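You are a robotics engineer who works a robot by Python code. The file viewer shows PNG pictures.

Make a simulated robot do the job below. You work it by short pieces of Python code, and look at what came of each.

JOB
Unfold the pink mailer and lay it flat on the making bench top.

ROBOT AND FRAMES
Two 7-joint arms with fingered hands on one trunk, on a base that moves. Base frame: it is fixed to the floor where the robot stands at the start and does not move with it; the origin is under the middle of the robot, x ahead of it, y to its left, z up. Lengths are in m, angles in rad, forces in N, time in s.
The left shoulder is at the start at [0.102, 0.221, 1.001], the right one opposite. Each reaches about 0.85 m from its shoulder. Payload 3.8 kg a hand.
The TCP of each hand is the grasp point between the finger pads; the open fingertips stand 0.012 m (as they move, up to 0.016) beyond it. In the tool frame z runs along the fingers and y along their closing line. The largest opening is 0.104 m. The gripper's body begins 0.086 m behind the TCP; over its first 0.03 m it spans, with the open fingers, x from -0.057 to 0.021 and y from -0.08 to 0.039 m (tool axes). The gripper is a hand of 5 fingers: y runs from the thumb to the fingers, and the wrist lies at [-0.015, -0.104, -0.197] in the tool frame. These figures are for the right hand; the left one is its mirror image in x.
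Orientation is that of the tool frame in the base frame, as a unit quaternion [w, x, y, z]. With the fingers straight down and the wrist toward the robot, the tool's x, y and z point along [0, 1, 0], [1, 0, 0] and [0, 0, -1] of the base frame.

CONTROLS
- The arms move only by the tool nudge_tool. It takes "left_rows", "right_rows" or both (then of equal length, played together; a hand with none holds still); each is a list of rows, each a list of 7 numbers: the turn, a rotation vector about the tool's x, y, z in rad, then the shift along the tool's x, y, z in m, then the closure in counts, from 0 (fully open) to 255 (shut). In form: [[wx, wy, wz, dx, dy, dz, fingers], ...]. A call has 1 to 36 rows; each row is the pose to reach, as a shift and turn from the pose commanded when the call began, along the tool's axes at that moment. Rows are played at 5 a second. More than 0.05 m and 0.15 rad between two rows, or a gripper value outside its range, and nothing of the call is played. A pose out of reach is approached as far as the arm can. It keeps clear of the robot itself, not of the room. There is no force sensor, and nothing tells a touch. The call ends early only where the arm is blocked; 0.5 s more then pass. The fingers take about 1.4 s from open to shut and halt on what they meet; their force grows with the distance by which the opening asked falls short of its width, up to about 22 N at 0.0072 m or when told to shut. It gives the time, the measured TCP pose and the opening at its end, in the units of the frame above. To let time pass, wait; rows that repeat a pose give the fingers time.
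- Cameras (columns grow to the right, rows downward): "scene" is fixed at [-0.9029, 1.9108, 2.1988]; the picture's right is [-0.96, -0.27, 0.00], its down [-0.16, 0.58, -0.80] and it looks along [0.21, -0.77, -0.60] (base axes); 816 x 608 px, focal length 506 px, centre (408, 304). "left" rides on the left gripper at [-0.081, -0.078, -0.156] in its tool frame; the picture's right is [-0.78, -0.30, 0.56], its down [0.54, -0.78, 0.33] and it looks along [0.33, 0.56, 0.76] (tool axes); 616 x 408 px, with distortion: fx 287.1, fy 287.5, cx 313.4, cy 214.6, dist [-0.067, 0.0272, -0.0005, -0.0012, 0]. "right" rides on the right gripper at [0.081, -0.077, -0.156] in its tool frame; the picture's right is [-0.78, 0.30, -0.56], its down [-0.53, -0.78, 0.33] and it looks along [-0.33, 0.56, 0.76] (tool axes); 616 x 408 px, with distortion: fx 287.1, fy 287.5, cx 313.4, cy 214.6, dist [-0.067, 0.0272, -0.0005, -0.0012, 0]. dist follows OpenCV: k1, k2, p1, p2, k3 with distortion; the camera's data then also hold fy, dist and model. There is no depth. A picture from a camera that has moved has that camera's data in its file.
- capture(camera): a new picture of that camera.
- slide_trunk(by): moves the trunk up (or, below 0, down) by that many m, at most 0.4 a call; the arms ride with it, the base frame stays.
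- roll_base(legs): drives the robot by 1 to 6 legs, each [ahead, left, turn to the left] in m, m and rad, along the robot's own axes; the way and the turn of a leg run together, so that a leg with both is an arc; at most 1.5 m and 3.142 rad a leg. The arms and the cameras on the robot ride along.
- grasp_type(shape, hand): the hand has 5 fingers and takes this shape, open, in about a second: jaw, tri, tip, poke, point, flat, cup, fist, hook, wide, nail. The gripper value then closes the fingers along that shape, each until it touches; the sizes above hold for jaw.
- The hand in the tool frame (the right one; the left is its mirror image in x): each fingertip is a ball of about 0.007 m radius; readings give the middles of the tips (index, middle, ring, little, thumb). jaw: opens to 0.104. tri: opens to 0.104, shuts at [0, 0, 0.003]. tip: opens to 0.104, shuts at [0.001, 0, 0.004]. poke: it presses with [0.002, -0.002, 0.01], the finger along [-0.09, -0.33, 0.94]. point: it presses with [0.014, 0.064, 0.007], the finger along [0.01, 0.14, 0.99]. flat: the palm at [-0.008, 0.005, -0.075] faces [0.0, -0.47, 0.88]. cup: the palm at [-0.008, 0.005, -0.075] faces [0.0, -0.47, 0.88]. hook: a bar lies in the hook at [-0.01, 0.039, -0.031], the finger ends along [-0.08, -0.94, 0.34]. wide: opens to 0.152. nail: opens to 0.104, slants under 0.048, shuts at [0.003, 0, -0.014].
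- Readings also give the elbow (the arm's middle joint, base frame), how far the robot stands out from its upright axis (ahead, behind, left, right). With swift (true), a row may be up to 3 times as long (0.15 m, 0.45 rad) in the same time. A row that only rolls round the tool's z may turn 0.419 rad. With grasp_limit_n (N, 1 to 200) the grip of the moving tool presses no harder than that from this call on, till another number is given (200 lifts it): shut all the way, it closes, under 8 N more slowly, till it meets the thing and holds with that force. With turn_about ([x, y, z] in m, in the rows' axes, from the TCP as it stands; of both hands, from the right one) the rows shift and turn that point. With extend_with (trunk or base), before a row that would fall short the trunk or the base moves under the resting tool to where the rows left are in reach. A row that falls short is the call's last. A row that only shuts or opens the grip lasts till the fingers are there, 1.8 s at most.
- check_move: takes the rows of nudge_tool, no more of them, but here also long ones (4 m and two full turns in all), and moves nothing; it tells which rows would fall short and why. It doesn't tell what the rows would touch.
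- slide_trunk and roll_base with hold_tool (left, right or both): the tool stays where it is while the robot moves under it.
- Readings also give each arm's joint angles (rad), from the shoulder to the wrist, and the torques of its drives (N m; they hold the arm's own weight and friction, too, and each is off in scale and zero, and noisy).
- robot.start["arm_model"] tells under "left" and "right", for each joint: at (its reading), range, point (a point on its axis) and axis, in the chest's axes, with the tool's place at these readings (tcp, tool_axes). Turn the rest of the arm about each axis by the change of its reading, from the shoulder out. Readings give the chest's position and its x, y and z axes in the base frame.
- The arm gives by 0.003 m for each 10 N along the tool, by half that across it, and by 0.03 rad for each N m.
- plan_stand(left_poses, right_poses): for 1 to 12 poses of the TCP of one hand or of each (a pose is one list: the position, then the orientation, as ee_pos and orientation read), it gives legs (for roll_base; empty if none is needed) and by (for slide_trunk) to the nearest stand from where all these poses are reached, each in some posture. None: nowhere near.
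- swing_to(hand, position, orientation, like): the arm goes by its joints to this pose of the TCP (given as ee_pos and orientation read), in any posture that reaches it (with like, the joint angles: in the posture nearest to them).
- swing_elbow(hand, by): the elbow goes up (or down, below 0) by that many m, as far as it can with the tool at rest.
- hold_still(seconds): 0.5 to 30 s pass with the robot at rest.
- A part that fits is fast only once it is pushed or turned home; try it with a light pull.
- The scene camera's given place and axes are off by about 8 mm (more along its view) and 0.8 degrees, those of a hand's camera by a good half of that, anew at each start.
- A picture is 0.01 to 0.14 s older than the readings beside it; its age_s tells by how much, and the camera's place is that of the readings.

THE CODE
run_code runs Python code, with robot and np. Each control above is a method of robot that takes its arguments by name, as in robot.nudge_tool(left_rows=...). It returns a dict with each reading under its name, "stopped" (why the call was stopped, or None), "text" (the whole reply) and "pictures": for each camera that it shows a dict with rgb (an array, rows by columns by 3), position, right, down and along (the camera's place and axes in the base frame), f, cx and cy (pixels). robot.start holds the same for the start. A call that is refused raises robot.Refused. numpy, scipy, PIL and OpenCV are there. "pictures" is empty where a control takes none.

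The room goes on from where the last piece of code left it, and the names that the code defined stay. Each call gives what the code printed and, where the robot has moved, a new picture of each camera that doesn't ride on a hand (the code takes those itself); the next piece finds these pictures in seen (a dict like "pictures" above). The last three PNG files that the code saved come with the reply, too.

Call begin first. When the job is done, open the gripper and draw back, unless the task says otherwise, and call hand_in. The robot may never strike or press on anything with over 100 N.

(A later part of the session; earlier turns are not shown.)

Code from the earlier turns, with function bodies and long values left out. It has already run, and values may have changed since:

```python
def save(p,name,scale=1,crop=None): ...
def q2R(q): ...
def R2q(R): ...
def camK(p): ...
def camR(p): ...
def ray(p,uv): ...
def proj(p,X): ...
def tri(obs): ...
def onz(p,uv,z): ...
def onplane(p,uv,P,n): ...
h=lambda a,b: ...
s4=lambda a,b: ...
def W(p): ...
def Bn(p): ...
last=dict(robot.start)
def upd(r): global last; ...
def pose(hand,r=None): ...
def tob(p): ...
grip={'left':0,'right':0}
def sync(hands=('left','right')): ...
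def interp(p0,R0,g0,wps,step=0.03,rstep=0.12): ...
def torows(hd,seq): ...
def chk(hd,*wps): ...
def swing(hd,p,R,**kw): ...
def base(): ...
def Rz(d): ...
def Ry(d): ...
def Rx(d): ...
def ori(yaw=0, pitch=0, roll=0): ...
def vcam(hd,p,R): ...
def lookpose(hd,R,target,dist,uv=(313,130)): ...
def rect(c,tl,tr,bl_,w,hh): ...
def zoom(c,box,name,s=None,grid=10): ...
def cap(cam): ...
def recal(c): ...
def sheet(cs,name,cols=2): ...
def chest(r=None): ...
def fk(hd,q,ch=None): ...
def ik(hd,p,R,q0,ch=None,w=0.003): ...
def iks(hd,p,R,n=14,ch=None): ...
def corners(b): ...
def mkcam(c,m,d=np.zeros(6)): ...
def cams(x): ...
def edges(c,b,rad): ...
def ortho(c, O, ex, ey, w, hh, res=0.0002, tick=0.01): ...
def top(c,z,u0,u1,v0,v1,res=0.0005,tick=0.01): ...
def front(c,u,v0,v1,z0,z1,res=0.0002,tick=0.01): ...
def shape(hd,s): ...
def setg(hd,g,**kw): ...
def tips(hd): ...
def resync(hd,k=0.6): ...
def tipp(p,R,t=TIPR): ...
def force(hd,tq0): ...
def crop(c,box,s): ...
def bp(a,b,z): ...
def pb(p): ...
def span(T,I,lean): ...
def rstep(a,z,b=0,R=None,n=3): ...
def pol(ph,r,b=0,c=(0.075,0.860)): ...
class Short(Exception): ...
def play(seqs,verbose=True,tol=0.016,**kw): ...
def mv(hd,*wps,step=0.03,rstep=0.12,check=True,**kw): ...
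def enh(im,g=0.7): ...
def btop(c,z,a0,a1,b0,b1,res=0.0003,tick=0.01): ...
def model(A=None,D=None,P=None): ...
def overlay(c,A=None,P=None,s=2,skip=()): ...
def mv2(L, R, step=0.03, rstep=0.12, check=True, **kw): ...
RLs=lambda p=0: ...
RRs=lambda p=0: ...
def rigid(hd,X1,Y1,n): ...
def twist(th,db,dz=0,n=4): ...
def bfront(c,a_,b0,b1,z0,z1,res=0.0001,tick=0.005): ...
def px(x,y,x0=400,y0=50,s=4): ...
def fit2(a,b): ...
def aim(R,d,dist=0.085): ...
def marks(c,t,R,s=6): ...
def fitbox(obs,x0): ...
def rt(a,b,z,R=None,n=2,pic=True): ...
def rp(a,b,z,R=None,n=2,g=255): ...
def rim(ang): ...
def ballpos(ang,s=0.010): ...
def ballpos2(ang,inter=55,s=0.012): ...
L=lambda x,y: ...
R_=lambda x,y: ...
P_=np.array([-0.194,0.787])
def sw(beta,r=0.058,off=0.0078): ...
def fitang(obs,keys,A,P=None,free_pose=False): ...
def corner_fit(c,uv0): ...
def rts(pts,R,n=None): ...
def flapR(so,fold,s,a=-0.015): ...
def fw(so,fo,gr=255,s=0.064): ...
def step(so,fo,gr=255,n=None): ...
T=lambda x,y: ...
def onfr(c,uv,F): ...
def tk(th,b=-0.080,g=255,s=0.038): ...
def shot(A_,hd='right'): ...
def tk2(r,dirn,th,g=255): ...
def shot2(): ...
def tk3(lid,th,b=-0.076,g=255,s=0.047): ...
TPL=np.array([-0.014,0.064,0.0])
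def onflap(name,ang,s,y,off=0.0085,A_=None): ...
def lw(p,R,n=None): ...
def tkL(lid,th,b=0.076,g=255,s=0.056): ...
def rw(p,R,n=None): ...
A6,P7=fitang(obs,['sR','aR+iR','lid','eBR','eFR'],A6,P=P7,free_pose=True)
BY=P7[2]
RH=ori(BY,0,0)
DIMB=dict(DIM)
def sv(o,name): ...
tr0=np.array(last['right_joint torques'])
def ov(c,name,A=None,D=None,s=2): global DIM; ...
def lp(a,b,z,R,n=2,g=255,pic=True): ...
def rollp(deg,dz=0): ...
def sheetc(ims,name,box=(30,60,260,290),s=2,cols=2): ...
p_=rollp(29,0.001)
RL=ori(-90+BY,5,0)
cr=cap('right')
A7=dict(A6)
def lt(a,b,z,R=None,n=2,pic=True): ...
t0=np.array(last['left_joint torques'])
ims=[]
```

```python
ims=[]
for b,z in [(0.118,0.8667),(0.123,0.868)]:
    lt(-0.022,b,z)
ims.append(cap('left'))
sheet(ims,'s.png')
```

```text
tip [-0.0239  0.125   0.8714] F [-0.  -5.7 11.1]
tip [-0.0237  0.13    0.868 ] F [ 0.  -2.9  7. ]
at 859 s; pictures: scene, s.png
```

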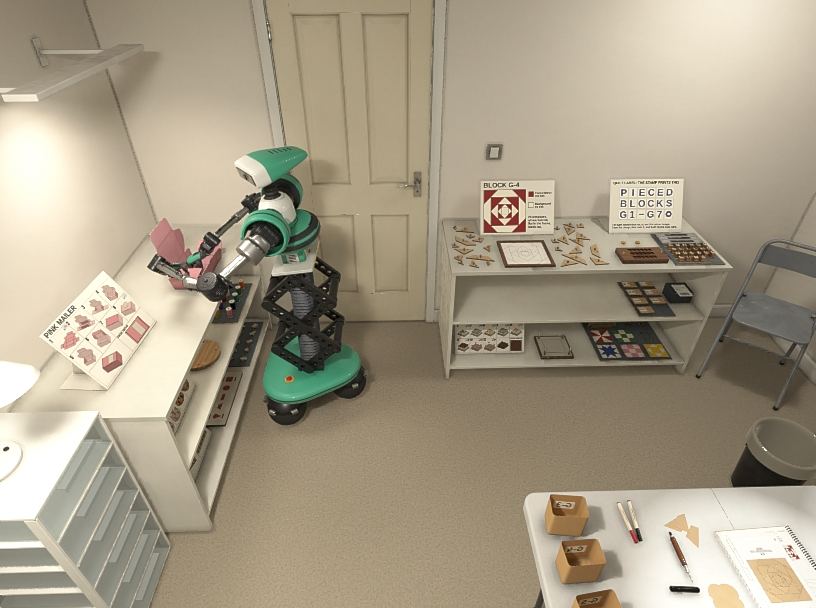

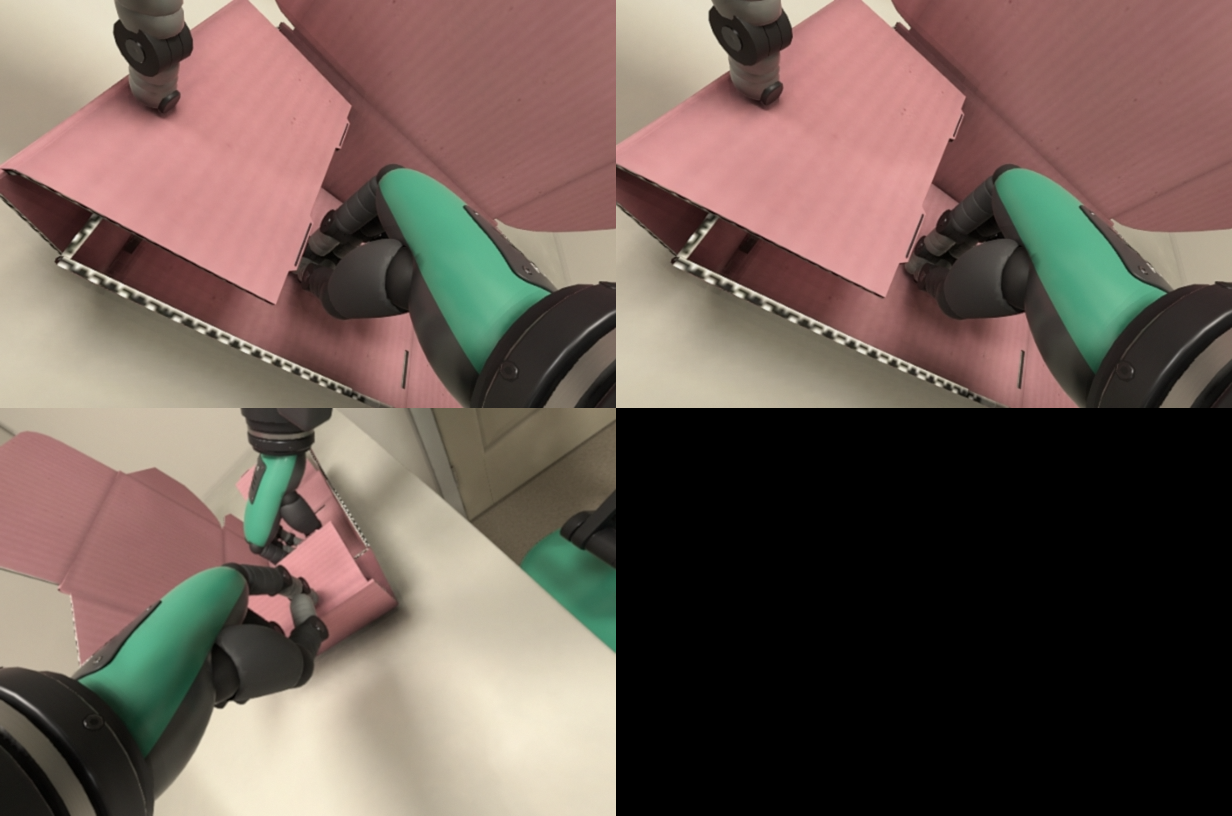

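```python
mv('right',(bp(-0.016,0.012,0.786),RH,255,3),tol=0.035)
print('F',force('right',tr0))
ims=[]
for i,(b,z) in enumerate([(0.136,0.8655),(0.141,0.8625),(0.153,0.857),(0.1645,0.848)]):
    lt(-0.022,b,z)
sheet(ims,'s.png')
```

```text
right at [ 0.7051 -0.0551  0.794 ] err [0.0039 0.0006 0.008 ] 0.015 w 0.0002
F [-0.5 -1.5 16.8]
tip [-0.0223  0.1346  0.8704] F [ 0.3 -2.7  4.2]
tip [-0.0227  0.142   0.8682] F [ 1.5 -3.7  7.1]
tip [-0.0232  0.1559  0.8637] F [ 0.8 -1.2  9. ]
tip [-0.0222  0.1748  0.8476] F [ 2.3 -0.5  3.5]
at 864 s; pictures: scene, s.png
```

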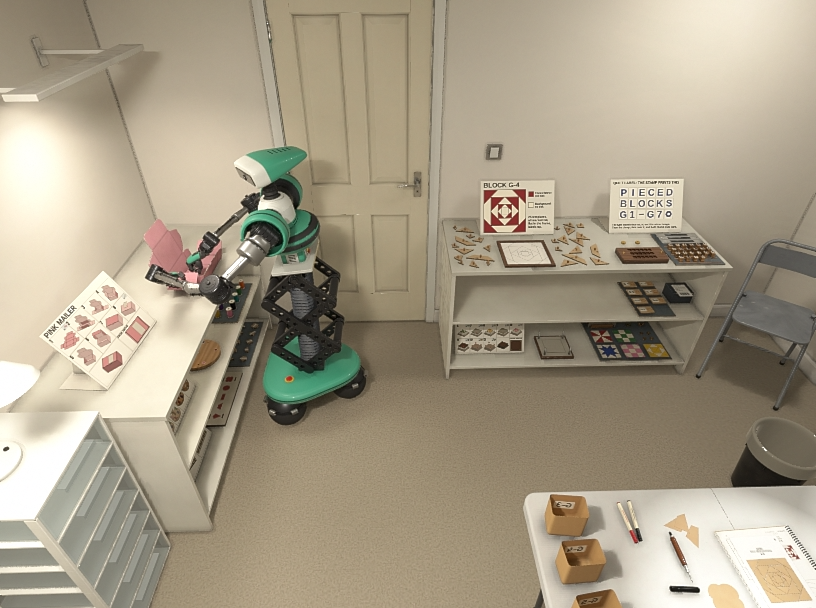

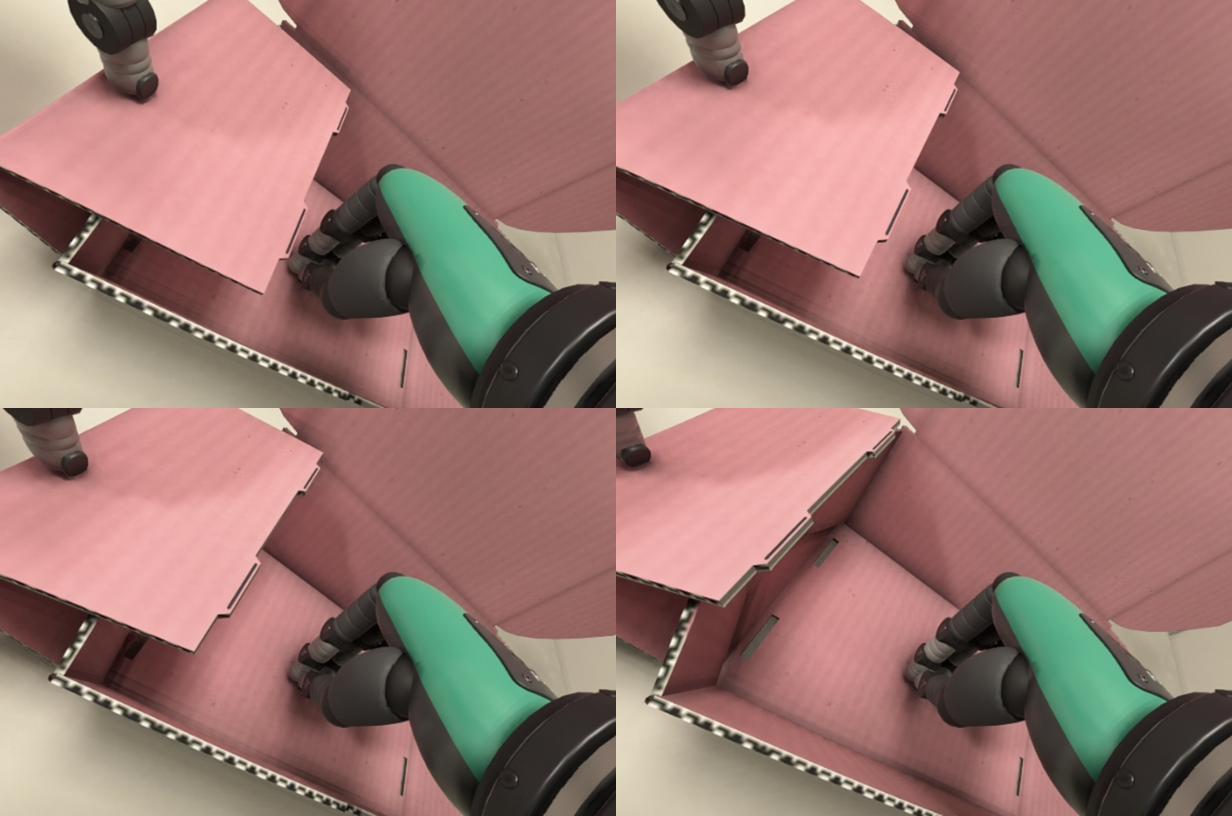

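```python
ims=[]
for i,(b,z) in enumerate([(0.174,0.839),(0.1815,0.828),(0.188,0.815)]):
    lt(-0.022,b,z)
ims.append(cap('left'))
sheet(ims,'s.png')
```

```text
tip [-0.0223  0.1786  0.8425] F [2.  3.6 8.3]
tip [-0.0246  0.1865  0.8323] F [2.6 2.6 3.7]
tip [-0.0219  0.1879  0.8147] F [ 4.5 -2.4 -0.2]
at 867 s; pictures: scene, s.png
```

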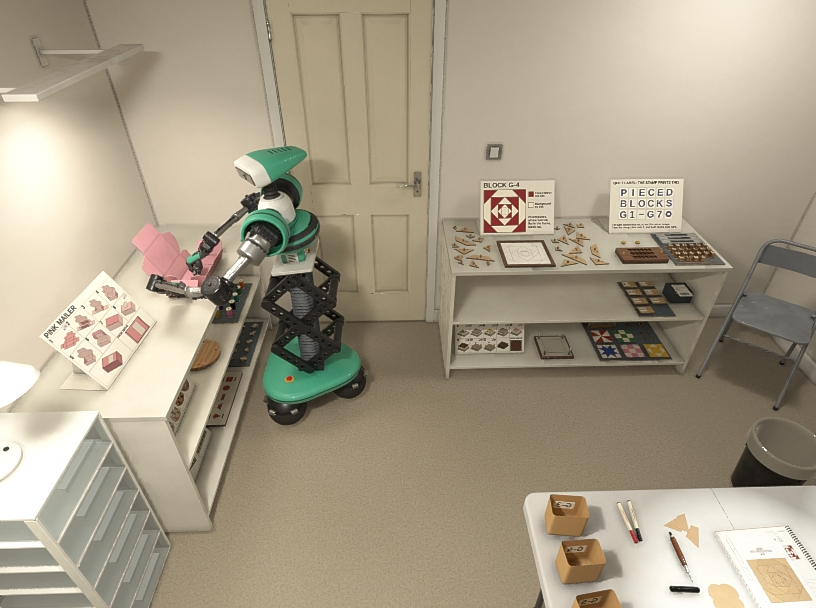

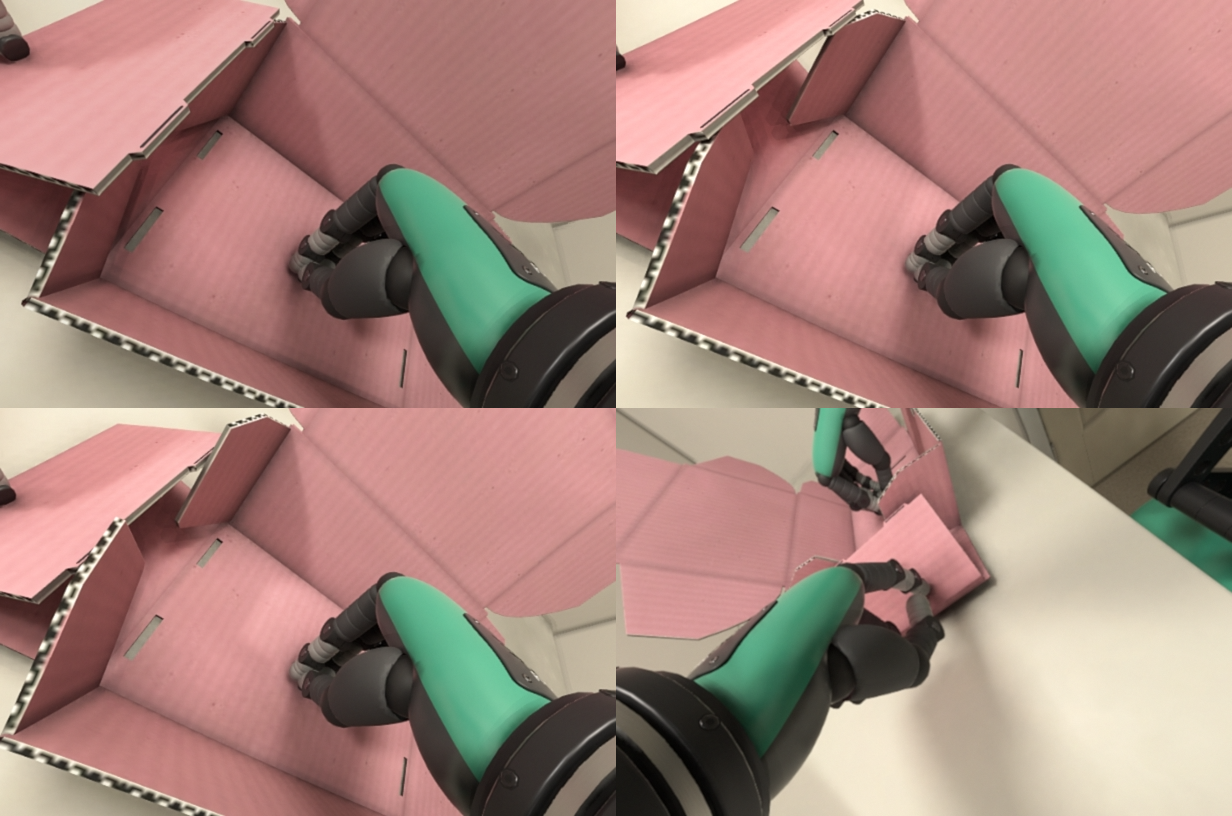

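```python
ims=[]
lt(-0.022,0.19,0.808,pic=False)
mv('left',lw(bp(-0.022,0.200,0.825),RL),lw(bp(-0.022,0.200,0.86),RL),lw(bp(-0.03,0.17,0.91),RL))
cl=cap('left'); cr=cap('right')
A7=dict(A6); A7.update(F=62,Bk=58,eFL=75,eBL=75,sL=30,aL=60,iL=60)
ov(cl,'l.png',A=A7); ov(cr,'r.png',A=A7);
for k,v in model(A7).items(): print(k,len(v))
```

```text
tip [-0.0231  0.1916  0.8082] F [ 4.8 -5.  -1.9]
left at [0.7023 0.1653 0.9004] err [-0.0009 -0.0008 -0.004 ] 0.008 w 0.0
Traceback (most recent call last):
  File "code177", line 7, in <module>
    for k,v in model(A7).items(): print(k,len(v))
               ^^^^^^^^^^^^^^^
AttributeError: 'tuple' object has no attribute 'items'
at 870 s; pictures: scene, l.png, r.png
```

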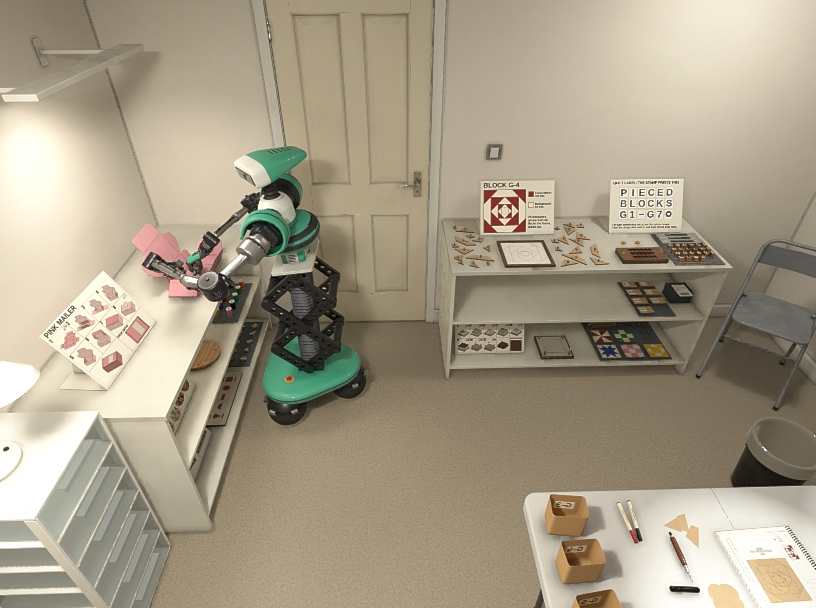

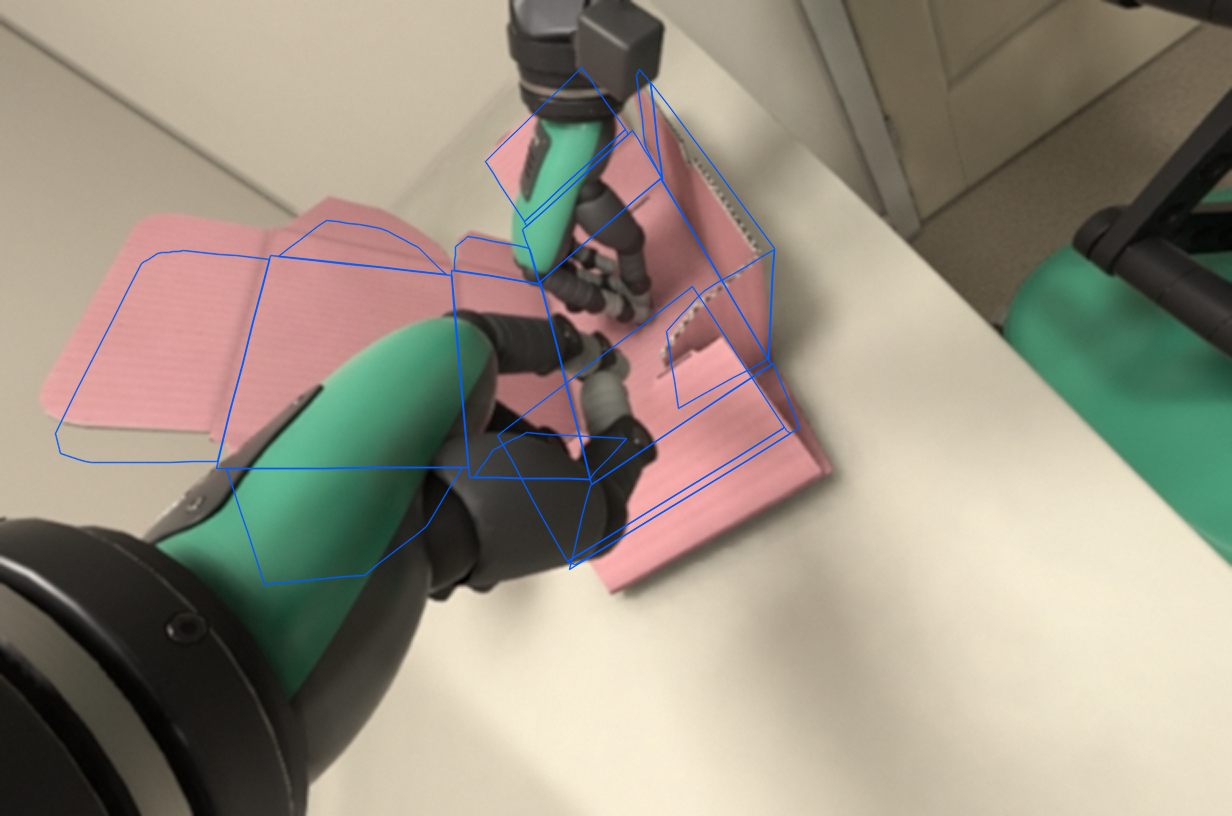

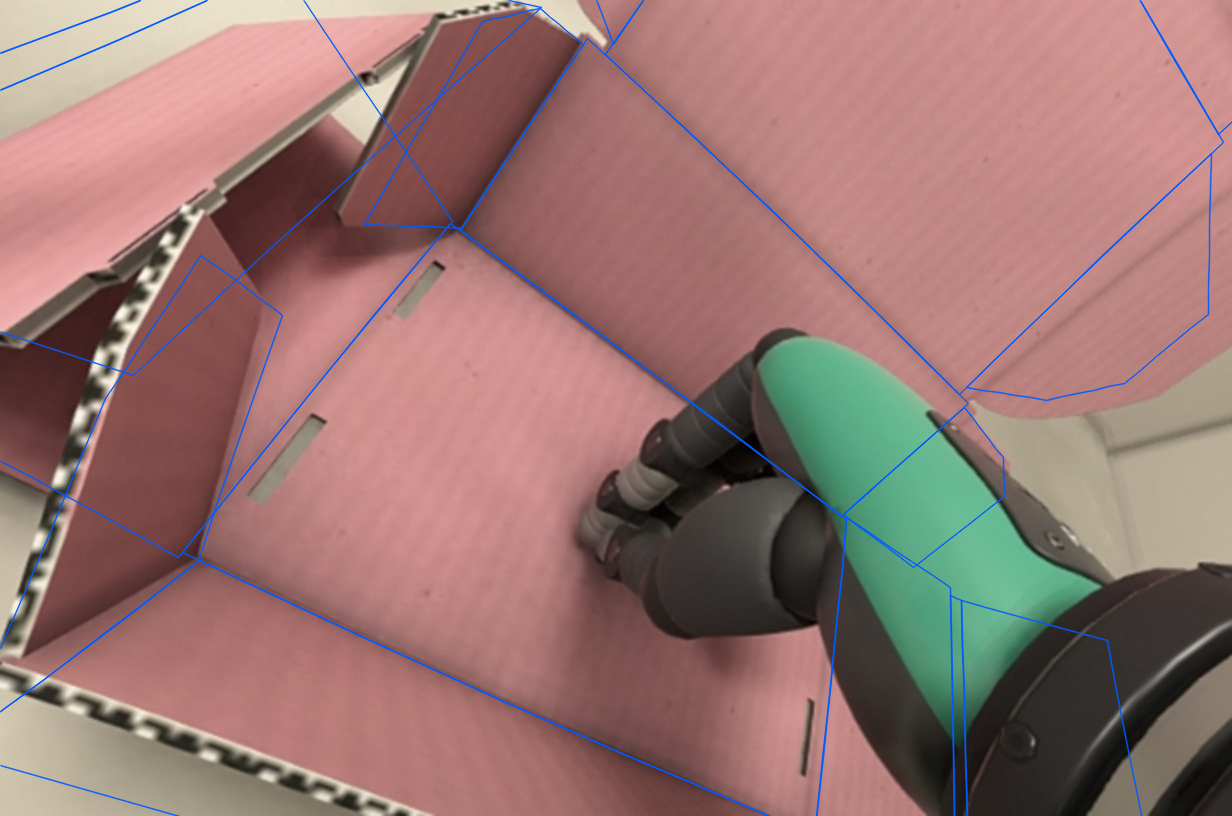

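```python
m=model(A7)
for k,v in m[0].items(): print(k,[pb(x).round(3).tolist() for x in v])
print(m[1].keys())
```

```text
base [[-0.069, -0.113, 0.783], [0.069, -0.113, 0.783], [0.069, 0.113, 0.783], [-0.069, 0.113, 0.783]]
F [[-0.069, 0.109, 0.783], [-0.105, 0.109, 0.851], [-0.105, -0.109, 0.851], [-0.069, -0.109, 0.783]]
Bk [[0.069, -0.109, 0.783], [0.11, -0.109, 0.85], [0.11, 0.109, 0.85], [0.069, 0.109, 0.783]]
lid [[0.11, -0.101, 0.85], [0.186, -0.101, 0.959], [0.186, 0.101, 0.959], [0.11, 0.101, 0.85]]
tuck [[0.186, -0.097, 0.959], [0.218, -0.097, 1.004], [0.226, -0.091, 1.015], [0.23, -0.077, 1.02], [0.23, 0.077, 1.02], [0.226, 0.091, 1.015], [0.218, 0.097, 1.004], [0.186, 0.097, 0.959]]
wL [[0.113, 0.101, 0.853], [0.124, 0.143, 0.872], [0.141, 0.171, 0.898], [0.166, 0.173, 0.934], [0.183, 0.101, 0.955]]
wR [[0.113, -0.101, 0.853], [0.128, -0.143, 0.869], [0.148, -0.171, 0.893], [0.173, -0.173, 0.929], [0.183, -0.101, 0.955]]
eBL [[0.069, 0.109, 0.784], [0.018, 0.125, 0.816], [0.049, 0.125, 0.866], [0.073, 0.12, 0.866], [0.109, 0.109, 0.848]]
eBR [[0.069, -0.109, 0.784], [0.071, -0.171, 0.783], [0.102, -0.172, 0.833], [0.108, -0.15, 0.844], [0.109, -0.109, 0.848]]
eFR [[-0.069, -0.109, 0.784], [-0.072, -0.171, 0.783], [-0.1, -0.172, 0.835], [-0.105, -0.15, 0.846], [-0.104, -0.109, 0.85]]
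eFL [[-0.069, 0.109, 0.784], [-0.016, 0.125, 0.812], [-0.043, 0.125, 0.865], [-0.068, 0.12, 0.866], [-0.104, 0.109, 0.85]]
sL [[0.07, 0.113, 0.783], [0.07, 0.185, 0.825], [-0.07, 0.185, 0.825], [-0.07, 0.113, 0.783]]
aL [[0.065, 0.185, 0.825], [0.065, 0.185, 0.832], [-0.065, 0.185, 0.832], [-0.065, 0.185, 0.825]]
iL [[0.065, 0.185, 0.832], [0.065, 0.118, 0.87], [-0.065, 0.118, 0.87], [-0.065, 0.185, 0.832]]
sR [[-0.07, -0.113, 0.783], [-0.07, -0.196, 0.789], [0.07, -0.196, 0.789], [0.07, -0.113, 0.783]]
aR [[-0.065, -0.196, 0.789], [-0.065, -0.202, 0.791], [0.065, -0.202, 0.791], [0.065, -0.196, 0.789]]
iR [[-0.065, -0.202, 0.791], [-0.065, -0.267, 0.835], [0.065, -0.267, 0.835], [0.065, -0.202, 0.791]]
dict_keys(['base', 'F', 'Bk', 'lid', 'tuck', 'wL', 'wR', 'eBL', 'eBR', 'eFR', 'eFL', 'sL', 'aL', 'iL', 'sR', 'aR', 'iR'])
at 870 s; pictures: none, as the robot has not moved
```

```python
obs=[(cl,h(722,338),'iL',2),(cl,h(820,470),'iL',3),(cl,h(832,471),'sL',2),(cl,h(612,590),'iL',0),(cr,h(232,26),'iL',0),
(cr,h(8,665),'F',1),(cl,h(762,253),'F',1),(cr,h(585,38),'Bk',2),(cr,h(970,403),'Bk',1),(cl,h(210,440),'lid',2),(cl,h(266,230),'lid',1),
(cr,h(337,210),'eBL',1),(cr,h(434,14),'eBL',2),(cr,h(200,208),'eFL',2),(cr,h(260,308),'eFL',1),(cl,h(664,352),'eFL',2)]
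A7.update(sL=8,aL=65,iL=65)
res=fitang(obs,['sL','aL','iL','F','Bk','lid','eBL','eFL'],A7)
print(res)
```

```text
{'sL': np.float64(6.1), 'aL': np.float64(91.4), 'iL': np.float64(30.5), 'F': np.float64(69.0), 'Bk': np.float64(62.1), 'lid': np.float64(0.2), 'eBL': np.float64(66.6), 'eFL': np.float64(69.1)} [] [ 0.9  0.  -0.9 -0.3  0.6 -0.2 -1.6  0.1 -0.6  0.4  2.8  1.9 -3.6  0.1  0.6 -1.4  2.1  2.5 -0.   0.5  1.3 -0.5 -2.1  2.1  2.3 -2.5 -1.4  4.1 -0.3  1.5 -1.5
  0.4]
({'F': np.float64(68.95832163900201), 'Bk': np.float64(62.05426833518322), 'lid': np.float64(0.21373577623312917), 'tuck': -1, 'wL': np.float64(1.9762313910052203), 'wR': np.float64(-4.909041103898816), 'eFL': np.float64(69.11822490972551), 'eFR': -3, 'eBL': np.float64(66.5629679392622), 'eBR': -2, 'sL': np.float64(6.066509133313851), 'sR': 4, 'aL': np.float64(91.40966357768293), 'aR': 15, 'iL': np.float64(30.478218698215247), 'iR': 15}, array([], dtype=float64))
at 870 s; pictures: none, as the robot has not moved
```

```python
A7=res[0]; A6=dict(A7)
m=model(A7)[0]
for k in ['sL','aL','iL','eBL','eFL','F','Bk','wL','tuck']: print(k,[pb(x).round(3).tolist() for x in m[k]])
print(P_, [sw(b) for b in (85,120,172)])
```

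```text
sL [[0.07, 0.113, 0.783], [0.07, 0.196, 0.792], [-0.07, 0.196, 0.792], [-0.07, 0.113, 0.783]]
aL [[0.065, 0.196, 0.792], [0.065, 0.195, 0.799], [-0.065, 0.195, 0.799], [-0.065, 0.196, 0.792]]
iL [[0.065, 0.195, 0.799], [0.065, 0.147, 0.86], [-0.065, 0.147, 0.86], [-0.065, 0.195, 0.799]]
eBL [[0.069, 0.109, 0.784], [0.019, 0.134, 0.811], [0.046, 0.134, 0.863], [0.069, 0.125, 0.865], [0.104, 0.109, 0.85]]
eFL [[-0.069, 0.109, 0.784], [-0.015, 0.131, 0.805], [-0.035, 0.131, 0.86], [-0.059, 0.124, 0.865], [-0.096, 0.109, 0.854]]
F [[-0.069, 0.109, 0.783], [-0.096, 0.109, 0.855], [-0.096, -0.109, 0.855], [-0.069, -0.109, 0.783]]
Bk [[0.069, -0.109, 0.783], [0.105, -0.109, 0.853], [0.105, 0.109, 0.853], [0.069, 0.109, 0.783]]
wL [[0.107, 0.101, 0.856], [0.116, 0.143, 0.876], [0.13, 0.171, 0.904], [0.15, 0.173, 0.943], [0.165, 0.101, 0.966]]
tuck [[0.167, -0.097, 0.97], [0.194, -0.097, 1.019], [0.201, -0.091, 1.031], [0.203, -0.077, 1.036], [0.203, 0.077, 1.036], [0.201, 0.091, 1.031], [0.194, 0.097, 1.019], [0.167, 0.097, 0.97]]
[-0.194  0.787] [array([-0.1812,  0.8441]), array([-0.2162,  0.8411]), array([-0.2503,  0.8028])]
at 870 s; pictures: none, as the robot has not moved
```

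```python
ims=[]
mv('left',lw(bp(-0.002,0.127,0.895),RL),lw(bp(-0.002,0.127,0.849),RL,3))
t0=np.array(last['left_joint torques'])
ims.append(cap('right'))
lt(-0.002,0.142,0.849)
lt(-0.002,0.162,0.850)
def swl(beta,r=0.058,off=0.0078,P=(0.195,0.792)):
    t=np.radians(beta)
    d=np.array([-np.cos(t),np.sin(t)]); nrm=np.array([-np.sin(t),-np.cos(t)])
    return np.array(P)+r*d+off*nrm
print([swl(b).round(4) for b in (85,100,120,140,160,172)])
lt(-0.002,*swl(88))
sheet(ims,'s.png')
```

```text
left at [0.7299 0.1226 0.8441] err [-0.0009 -0.0002  0.0007] 0.007 w 0.0
tip [-0.0037  0.1435  0.8487] F [ 1.5 -1.6 -1.1]
tip [-0.0032  0.1609  0.8488] F [-0.1 -2.7  1.4]
[array([0.1822, 0.8491]), array([0.1974, 0.8505]), array([0.2172, 0.8461]), array([0.2344, 0.8353]), array([0.2468, 0.8192]), array([0.2513, 0.8078])]
tip [-0.0026  0.1858  0.847 ] F [ 0.3 -1.8  0.1]
at 874 s; pictures: scene, s.png
```

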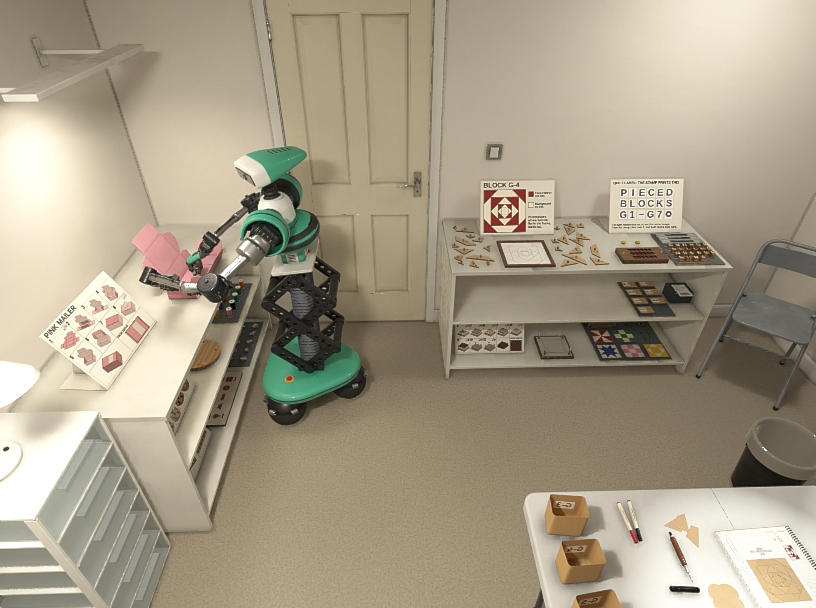

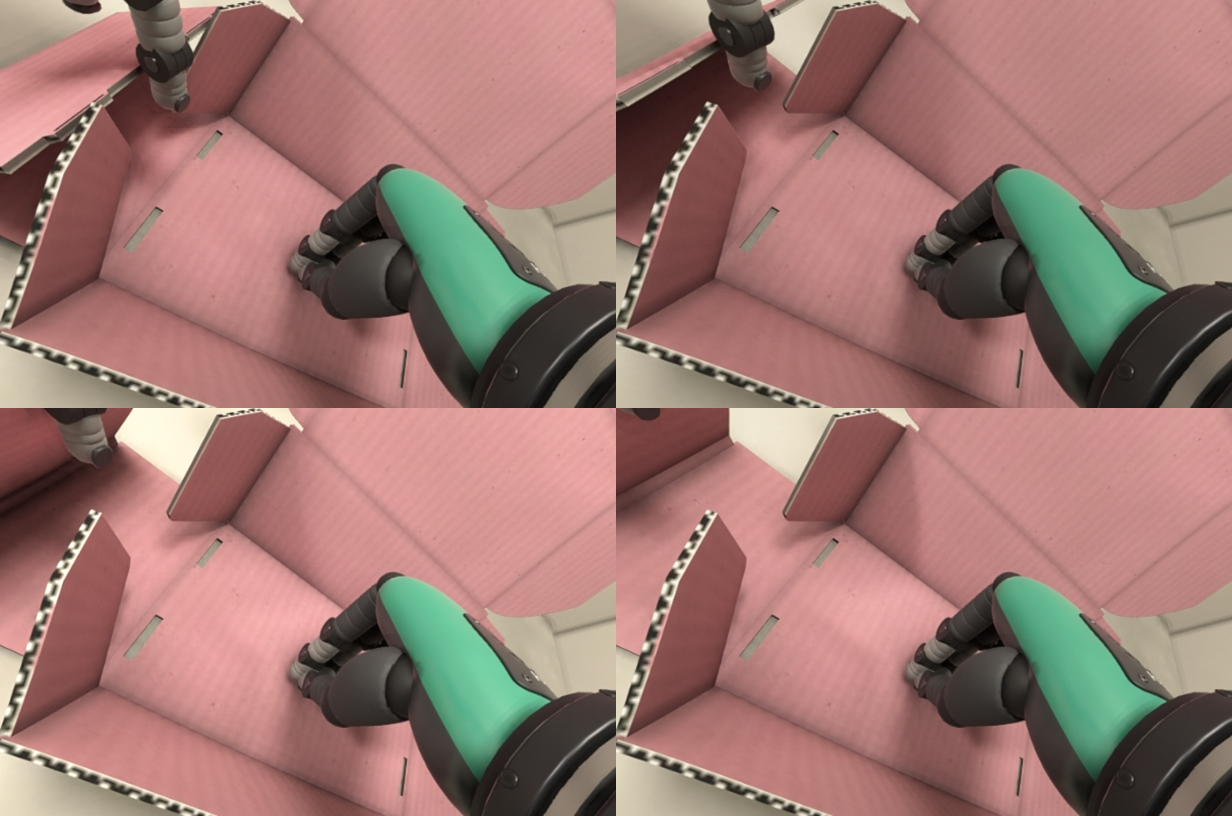

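```python
wps=[]
for beta,yw,aa in [(100,-85,-0.003),(115,-78,-0.005),(130,-70,-0.007),(145,-62,-0.009),(160,-55,-0.01),(172,-55,-0.01)]:
    P=(0.195,0.792-0.005*min(1,(beta-88)/50))
    wps.append(lw(bp(aa,*swl(beta,P=P)),ori(yw+BY,5,0),2))
mv('left',*wps)
RL2=ori(-55+BY,5,0)
t0=np.array(last['left_joint torques'])
ims=[cap('left')]
lt(-0.01,0.252,0.7905,R=RL2,pic=False)
ims.append(cap('left'))
mv('left',lw(bp(-0.01,0.245,0.82),RL2),lw(bp(-0.01,0.22,0.87),RL2),lw(bp(-0.02,0.18,0.91),RL2))
cl=cap('left'); A7.update(sL=3,aL=15,iL=15); ov(cl,'l.png',A=A7)
sheet(ims,'s.png')
```

```text
left at [0.6829 0.243  0.7953] err [-0.002  -0.0011 -0.0019] 0.008 w 0.0
tip [-0.0147  0.2533  0.7902] F [-0.3  0.2 -0.2]
left at [0.6701 0.1743 0.9041] err [-0.0042  0.0014 -0.0003] 0.008 w 0.0
at 880 s; pictures: scene, l.png, s.png
```

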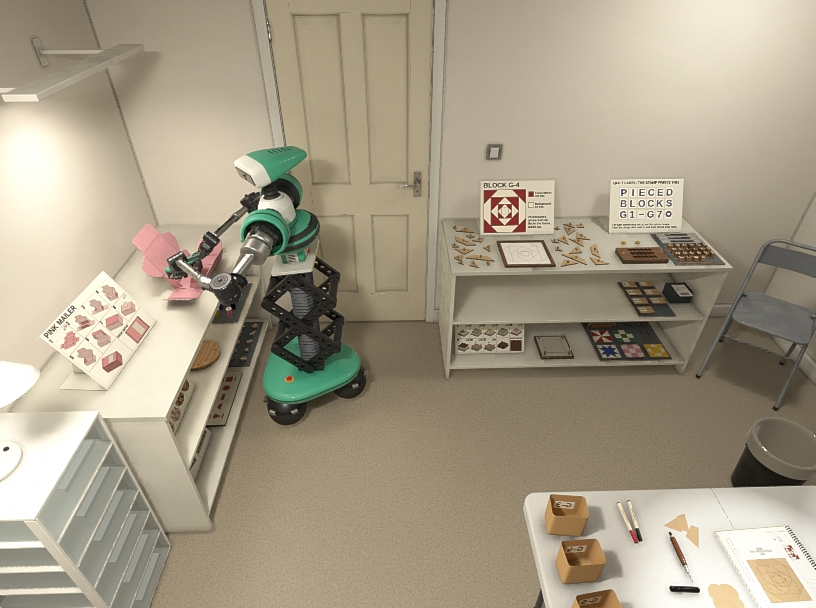

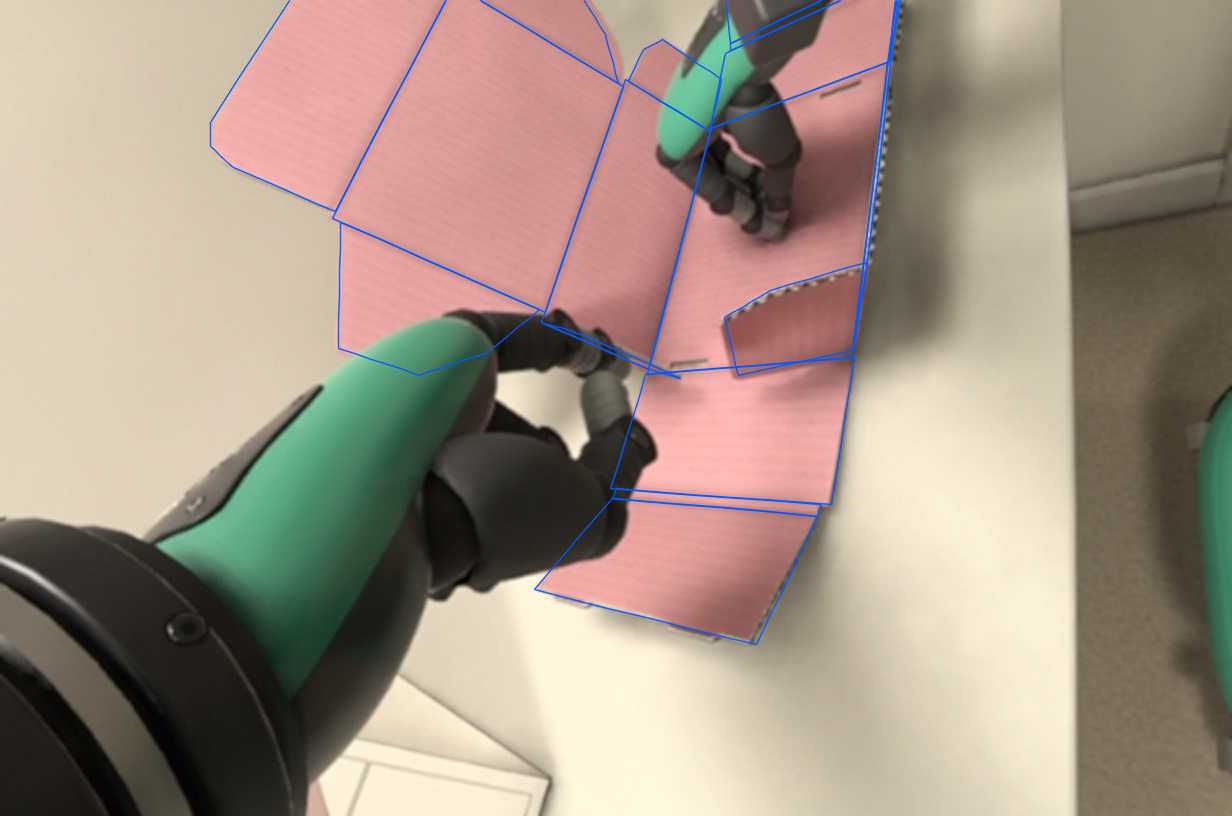

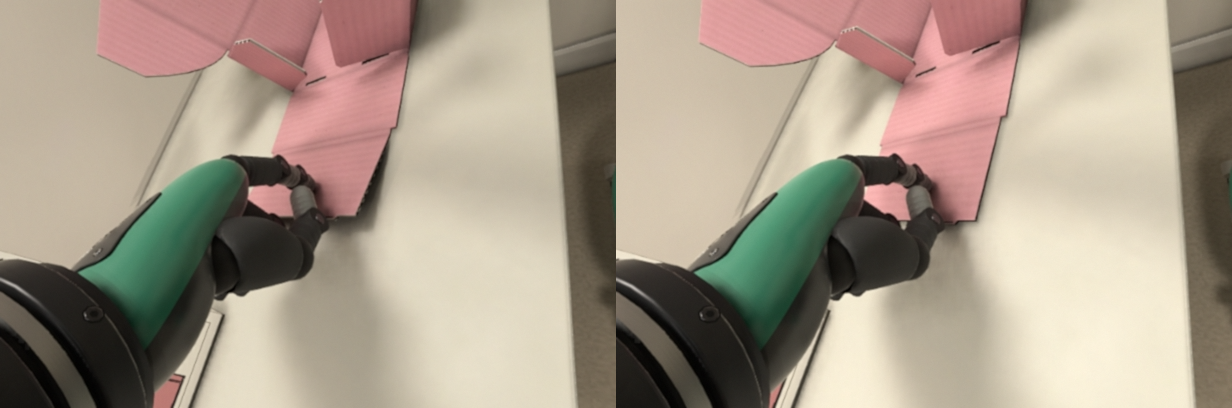

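```python
A6=dict(A7)
Re=Rz(BY)@Ry(-20)@ori(-50,0,0)
def eB(e,w,s=0.046,y=-0.054): 
    A=dict(A6); A['Bk']=w
    return onflap('eBL',e,s,y,A_=A)
for e,w in [(95,62),(67,62),(40,60),(10,57)]: print(e,pb(eB(e,w)).round(4))
p=eB(92,62)
mv('left',lw(p+np.array([-0.01,0,0.06]),Re),lw(p,Re,3))
print([pb(t).round(3) for t in tips('left')])
cl=cap('left'); cr=cap('right'); sheet([cl,cr],'s.png')
```

```text
95 [0.0542 0.0965 0.8521]
67 [0.0537 0.1191 0.8524]
40 [0.0645 0.1388 0.8481]
10 [0.0844 0.1528 0.8374]
left at [0.7415 0.0904 0.8414] err [-0.0022  0.0016 -0.0006] 0.008 w 0.0
[array([0.051, 0.102, 0.852]), array([0.006, 0.17 , 0.896]), array([0.013, 0.182, 0.905]), array([0.021, 0.189, 0.913]), array([0.02 , 0.123, 0.87 ])]
at 881 s; pictures: scene, s.png
```

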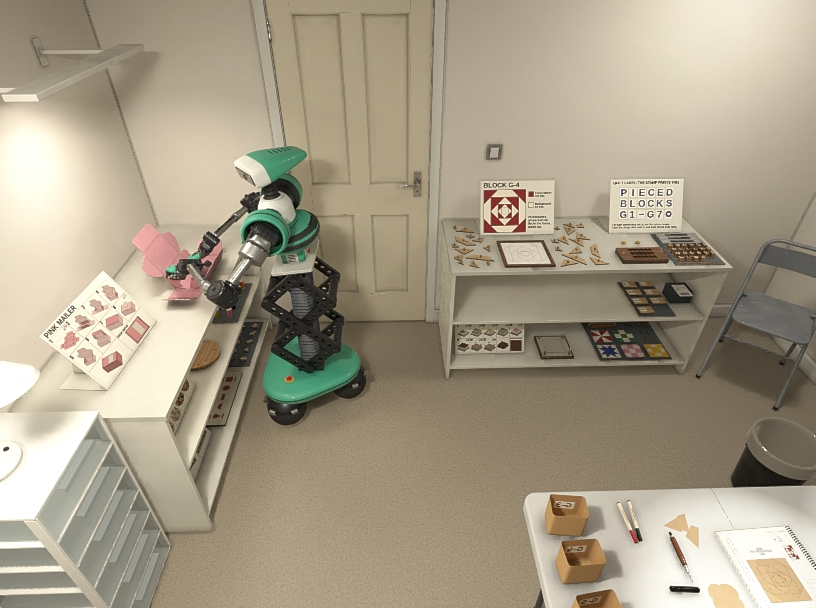

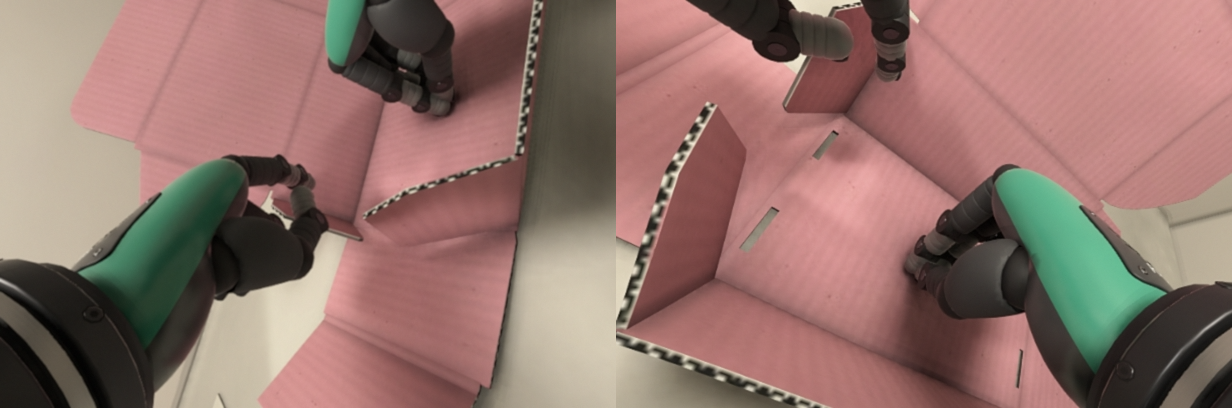

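```python
ims=[]
mv('left',*[lw(eB(e,w),Re,2) for e,w in [(70,62),(55,61),(40,59)]])
ims+=[cap('left'),cap('right')]
mv('left',*[lw(eB(e,w),Re,2) for e,w in [(25,57),(12,56),(3,55)]])
cl=cap('left'); cr=cap('right'); ims+=[cl,cr]
sheet(ims,'s.png')
A7=dict(A6); A7.update(Bk=55,eBL=3); ov(cl,'l.png',A=A7);
```

```text
left at [0.7539 0.1299 0.8367] err [-0.0021  0.0013 -0.001 ] 0.005 w 0.0958
left at [0.7791 0.1451 0.8226] err [-0.0021  0.001  -0.0007] 0.005 w 0.0958
at 885 s; pictures: scene, s.png, l.png
```

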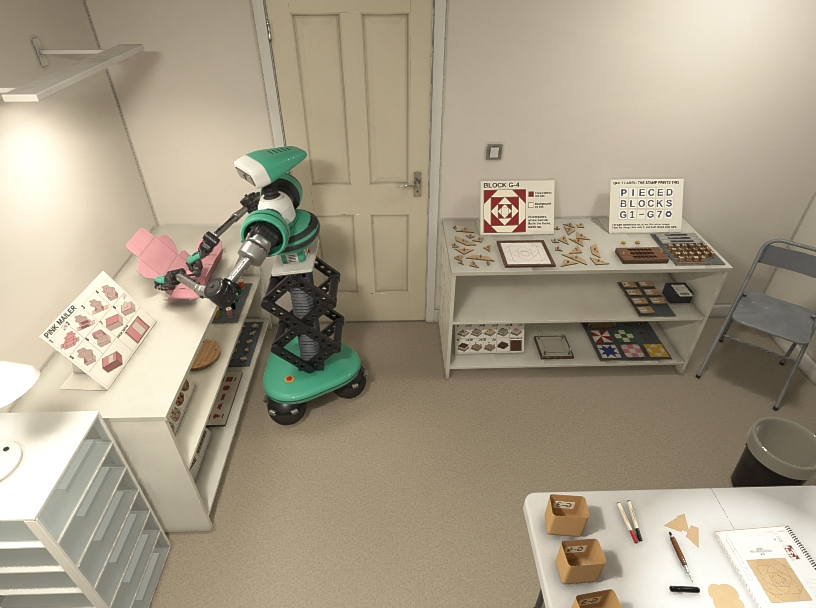

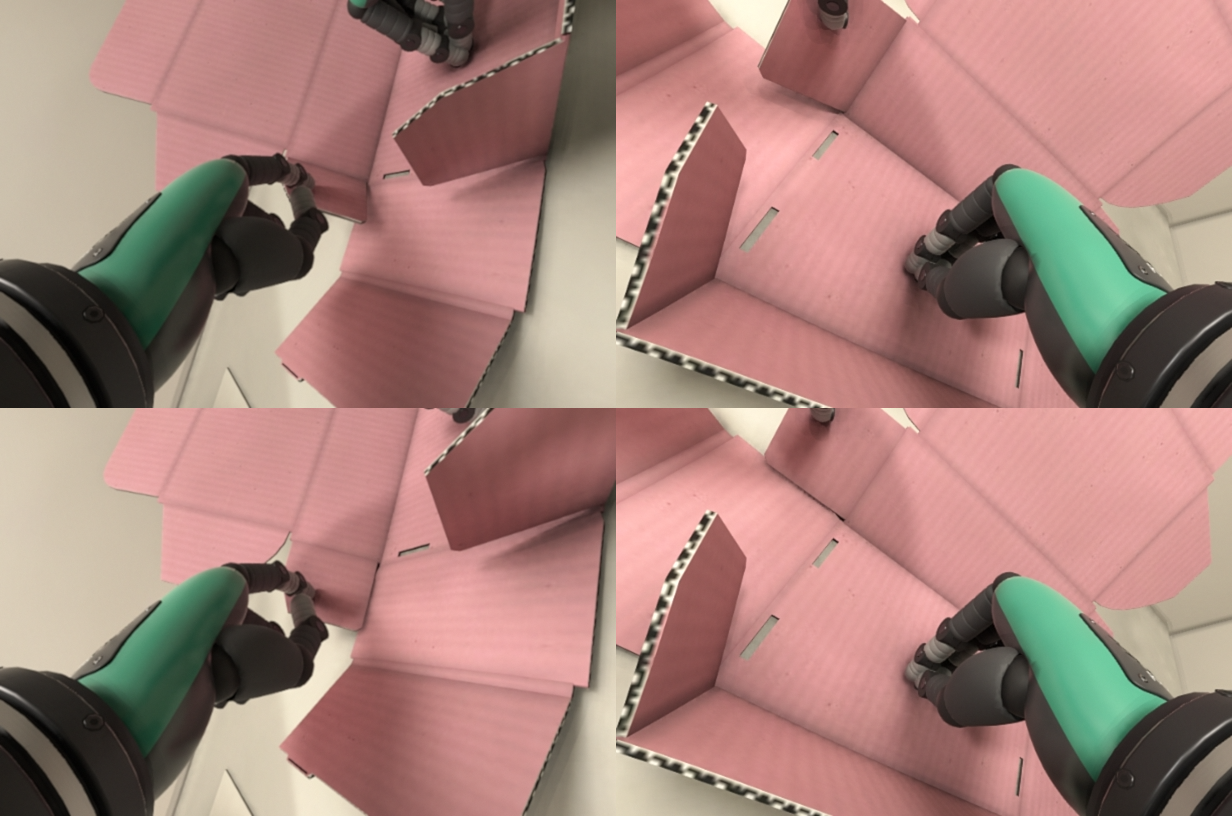

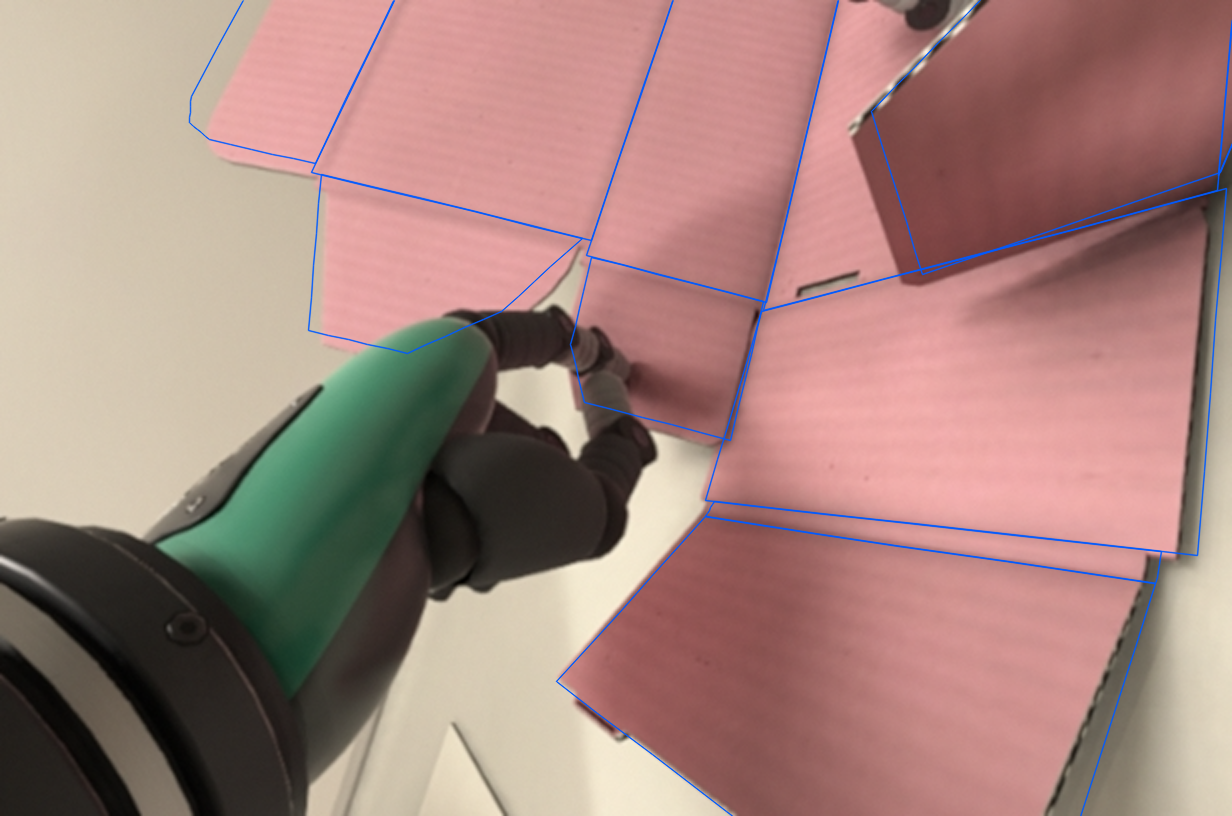

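```python
p=eB(3,55)
mv('left',lw(p+np.array([-0.02,0,0.015]),Re),lw(p+np.array([-0.05,0,0.07]),Re))
Rf=ori(-80+BY,0,0)
def eF(e,w,s=0.042,y=0.058): 
    A=dict(A6); A['F']=w
    return onflap('eFL',e,s,y,A_=A)
for e,w in [(95,69),(69,69),(40,66),(10,63),(3,62)]: print(e,pb(eF(e,w)).round(4))
p=eF(92,69)
mv('left',lw(p+np.array([0.0,0,0.06]),Rf))
cl=cap('left'); cr=cap('right')
A7=dict(A6); A7.update(Bk=57,eBL=22); ov(cl,'l.png',A=A7); ov(cr,'r.png',A=A7);
```

```text
left at [0.7284 0.1443 0.8931] err [-0.0028  0.0002 -0.0002] 0.008 w 0.0
95 [-0.0511  0.0969  0.8521]
69 [-0.05    0.1161  0.8525]
40 [-0.0617  0.1357  0.8499]
10 [-0.0811  0.1489  0.842 ]
3 [-0.0865  0.1505  0.8395]
left at [0.6684 0.0957 0.911 ] err [-0.0023 -0.0014 -0.0013] 0.006 w 0.0
at 888 s; pictures: scene, l.png, r.png
```

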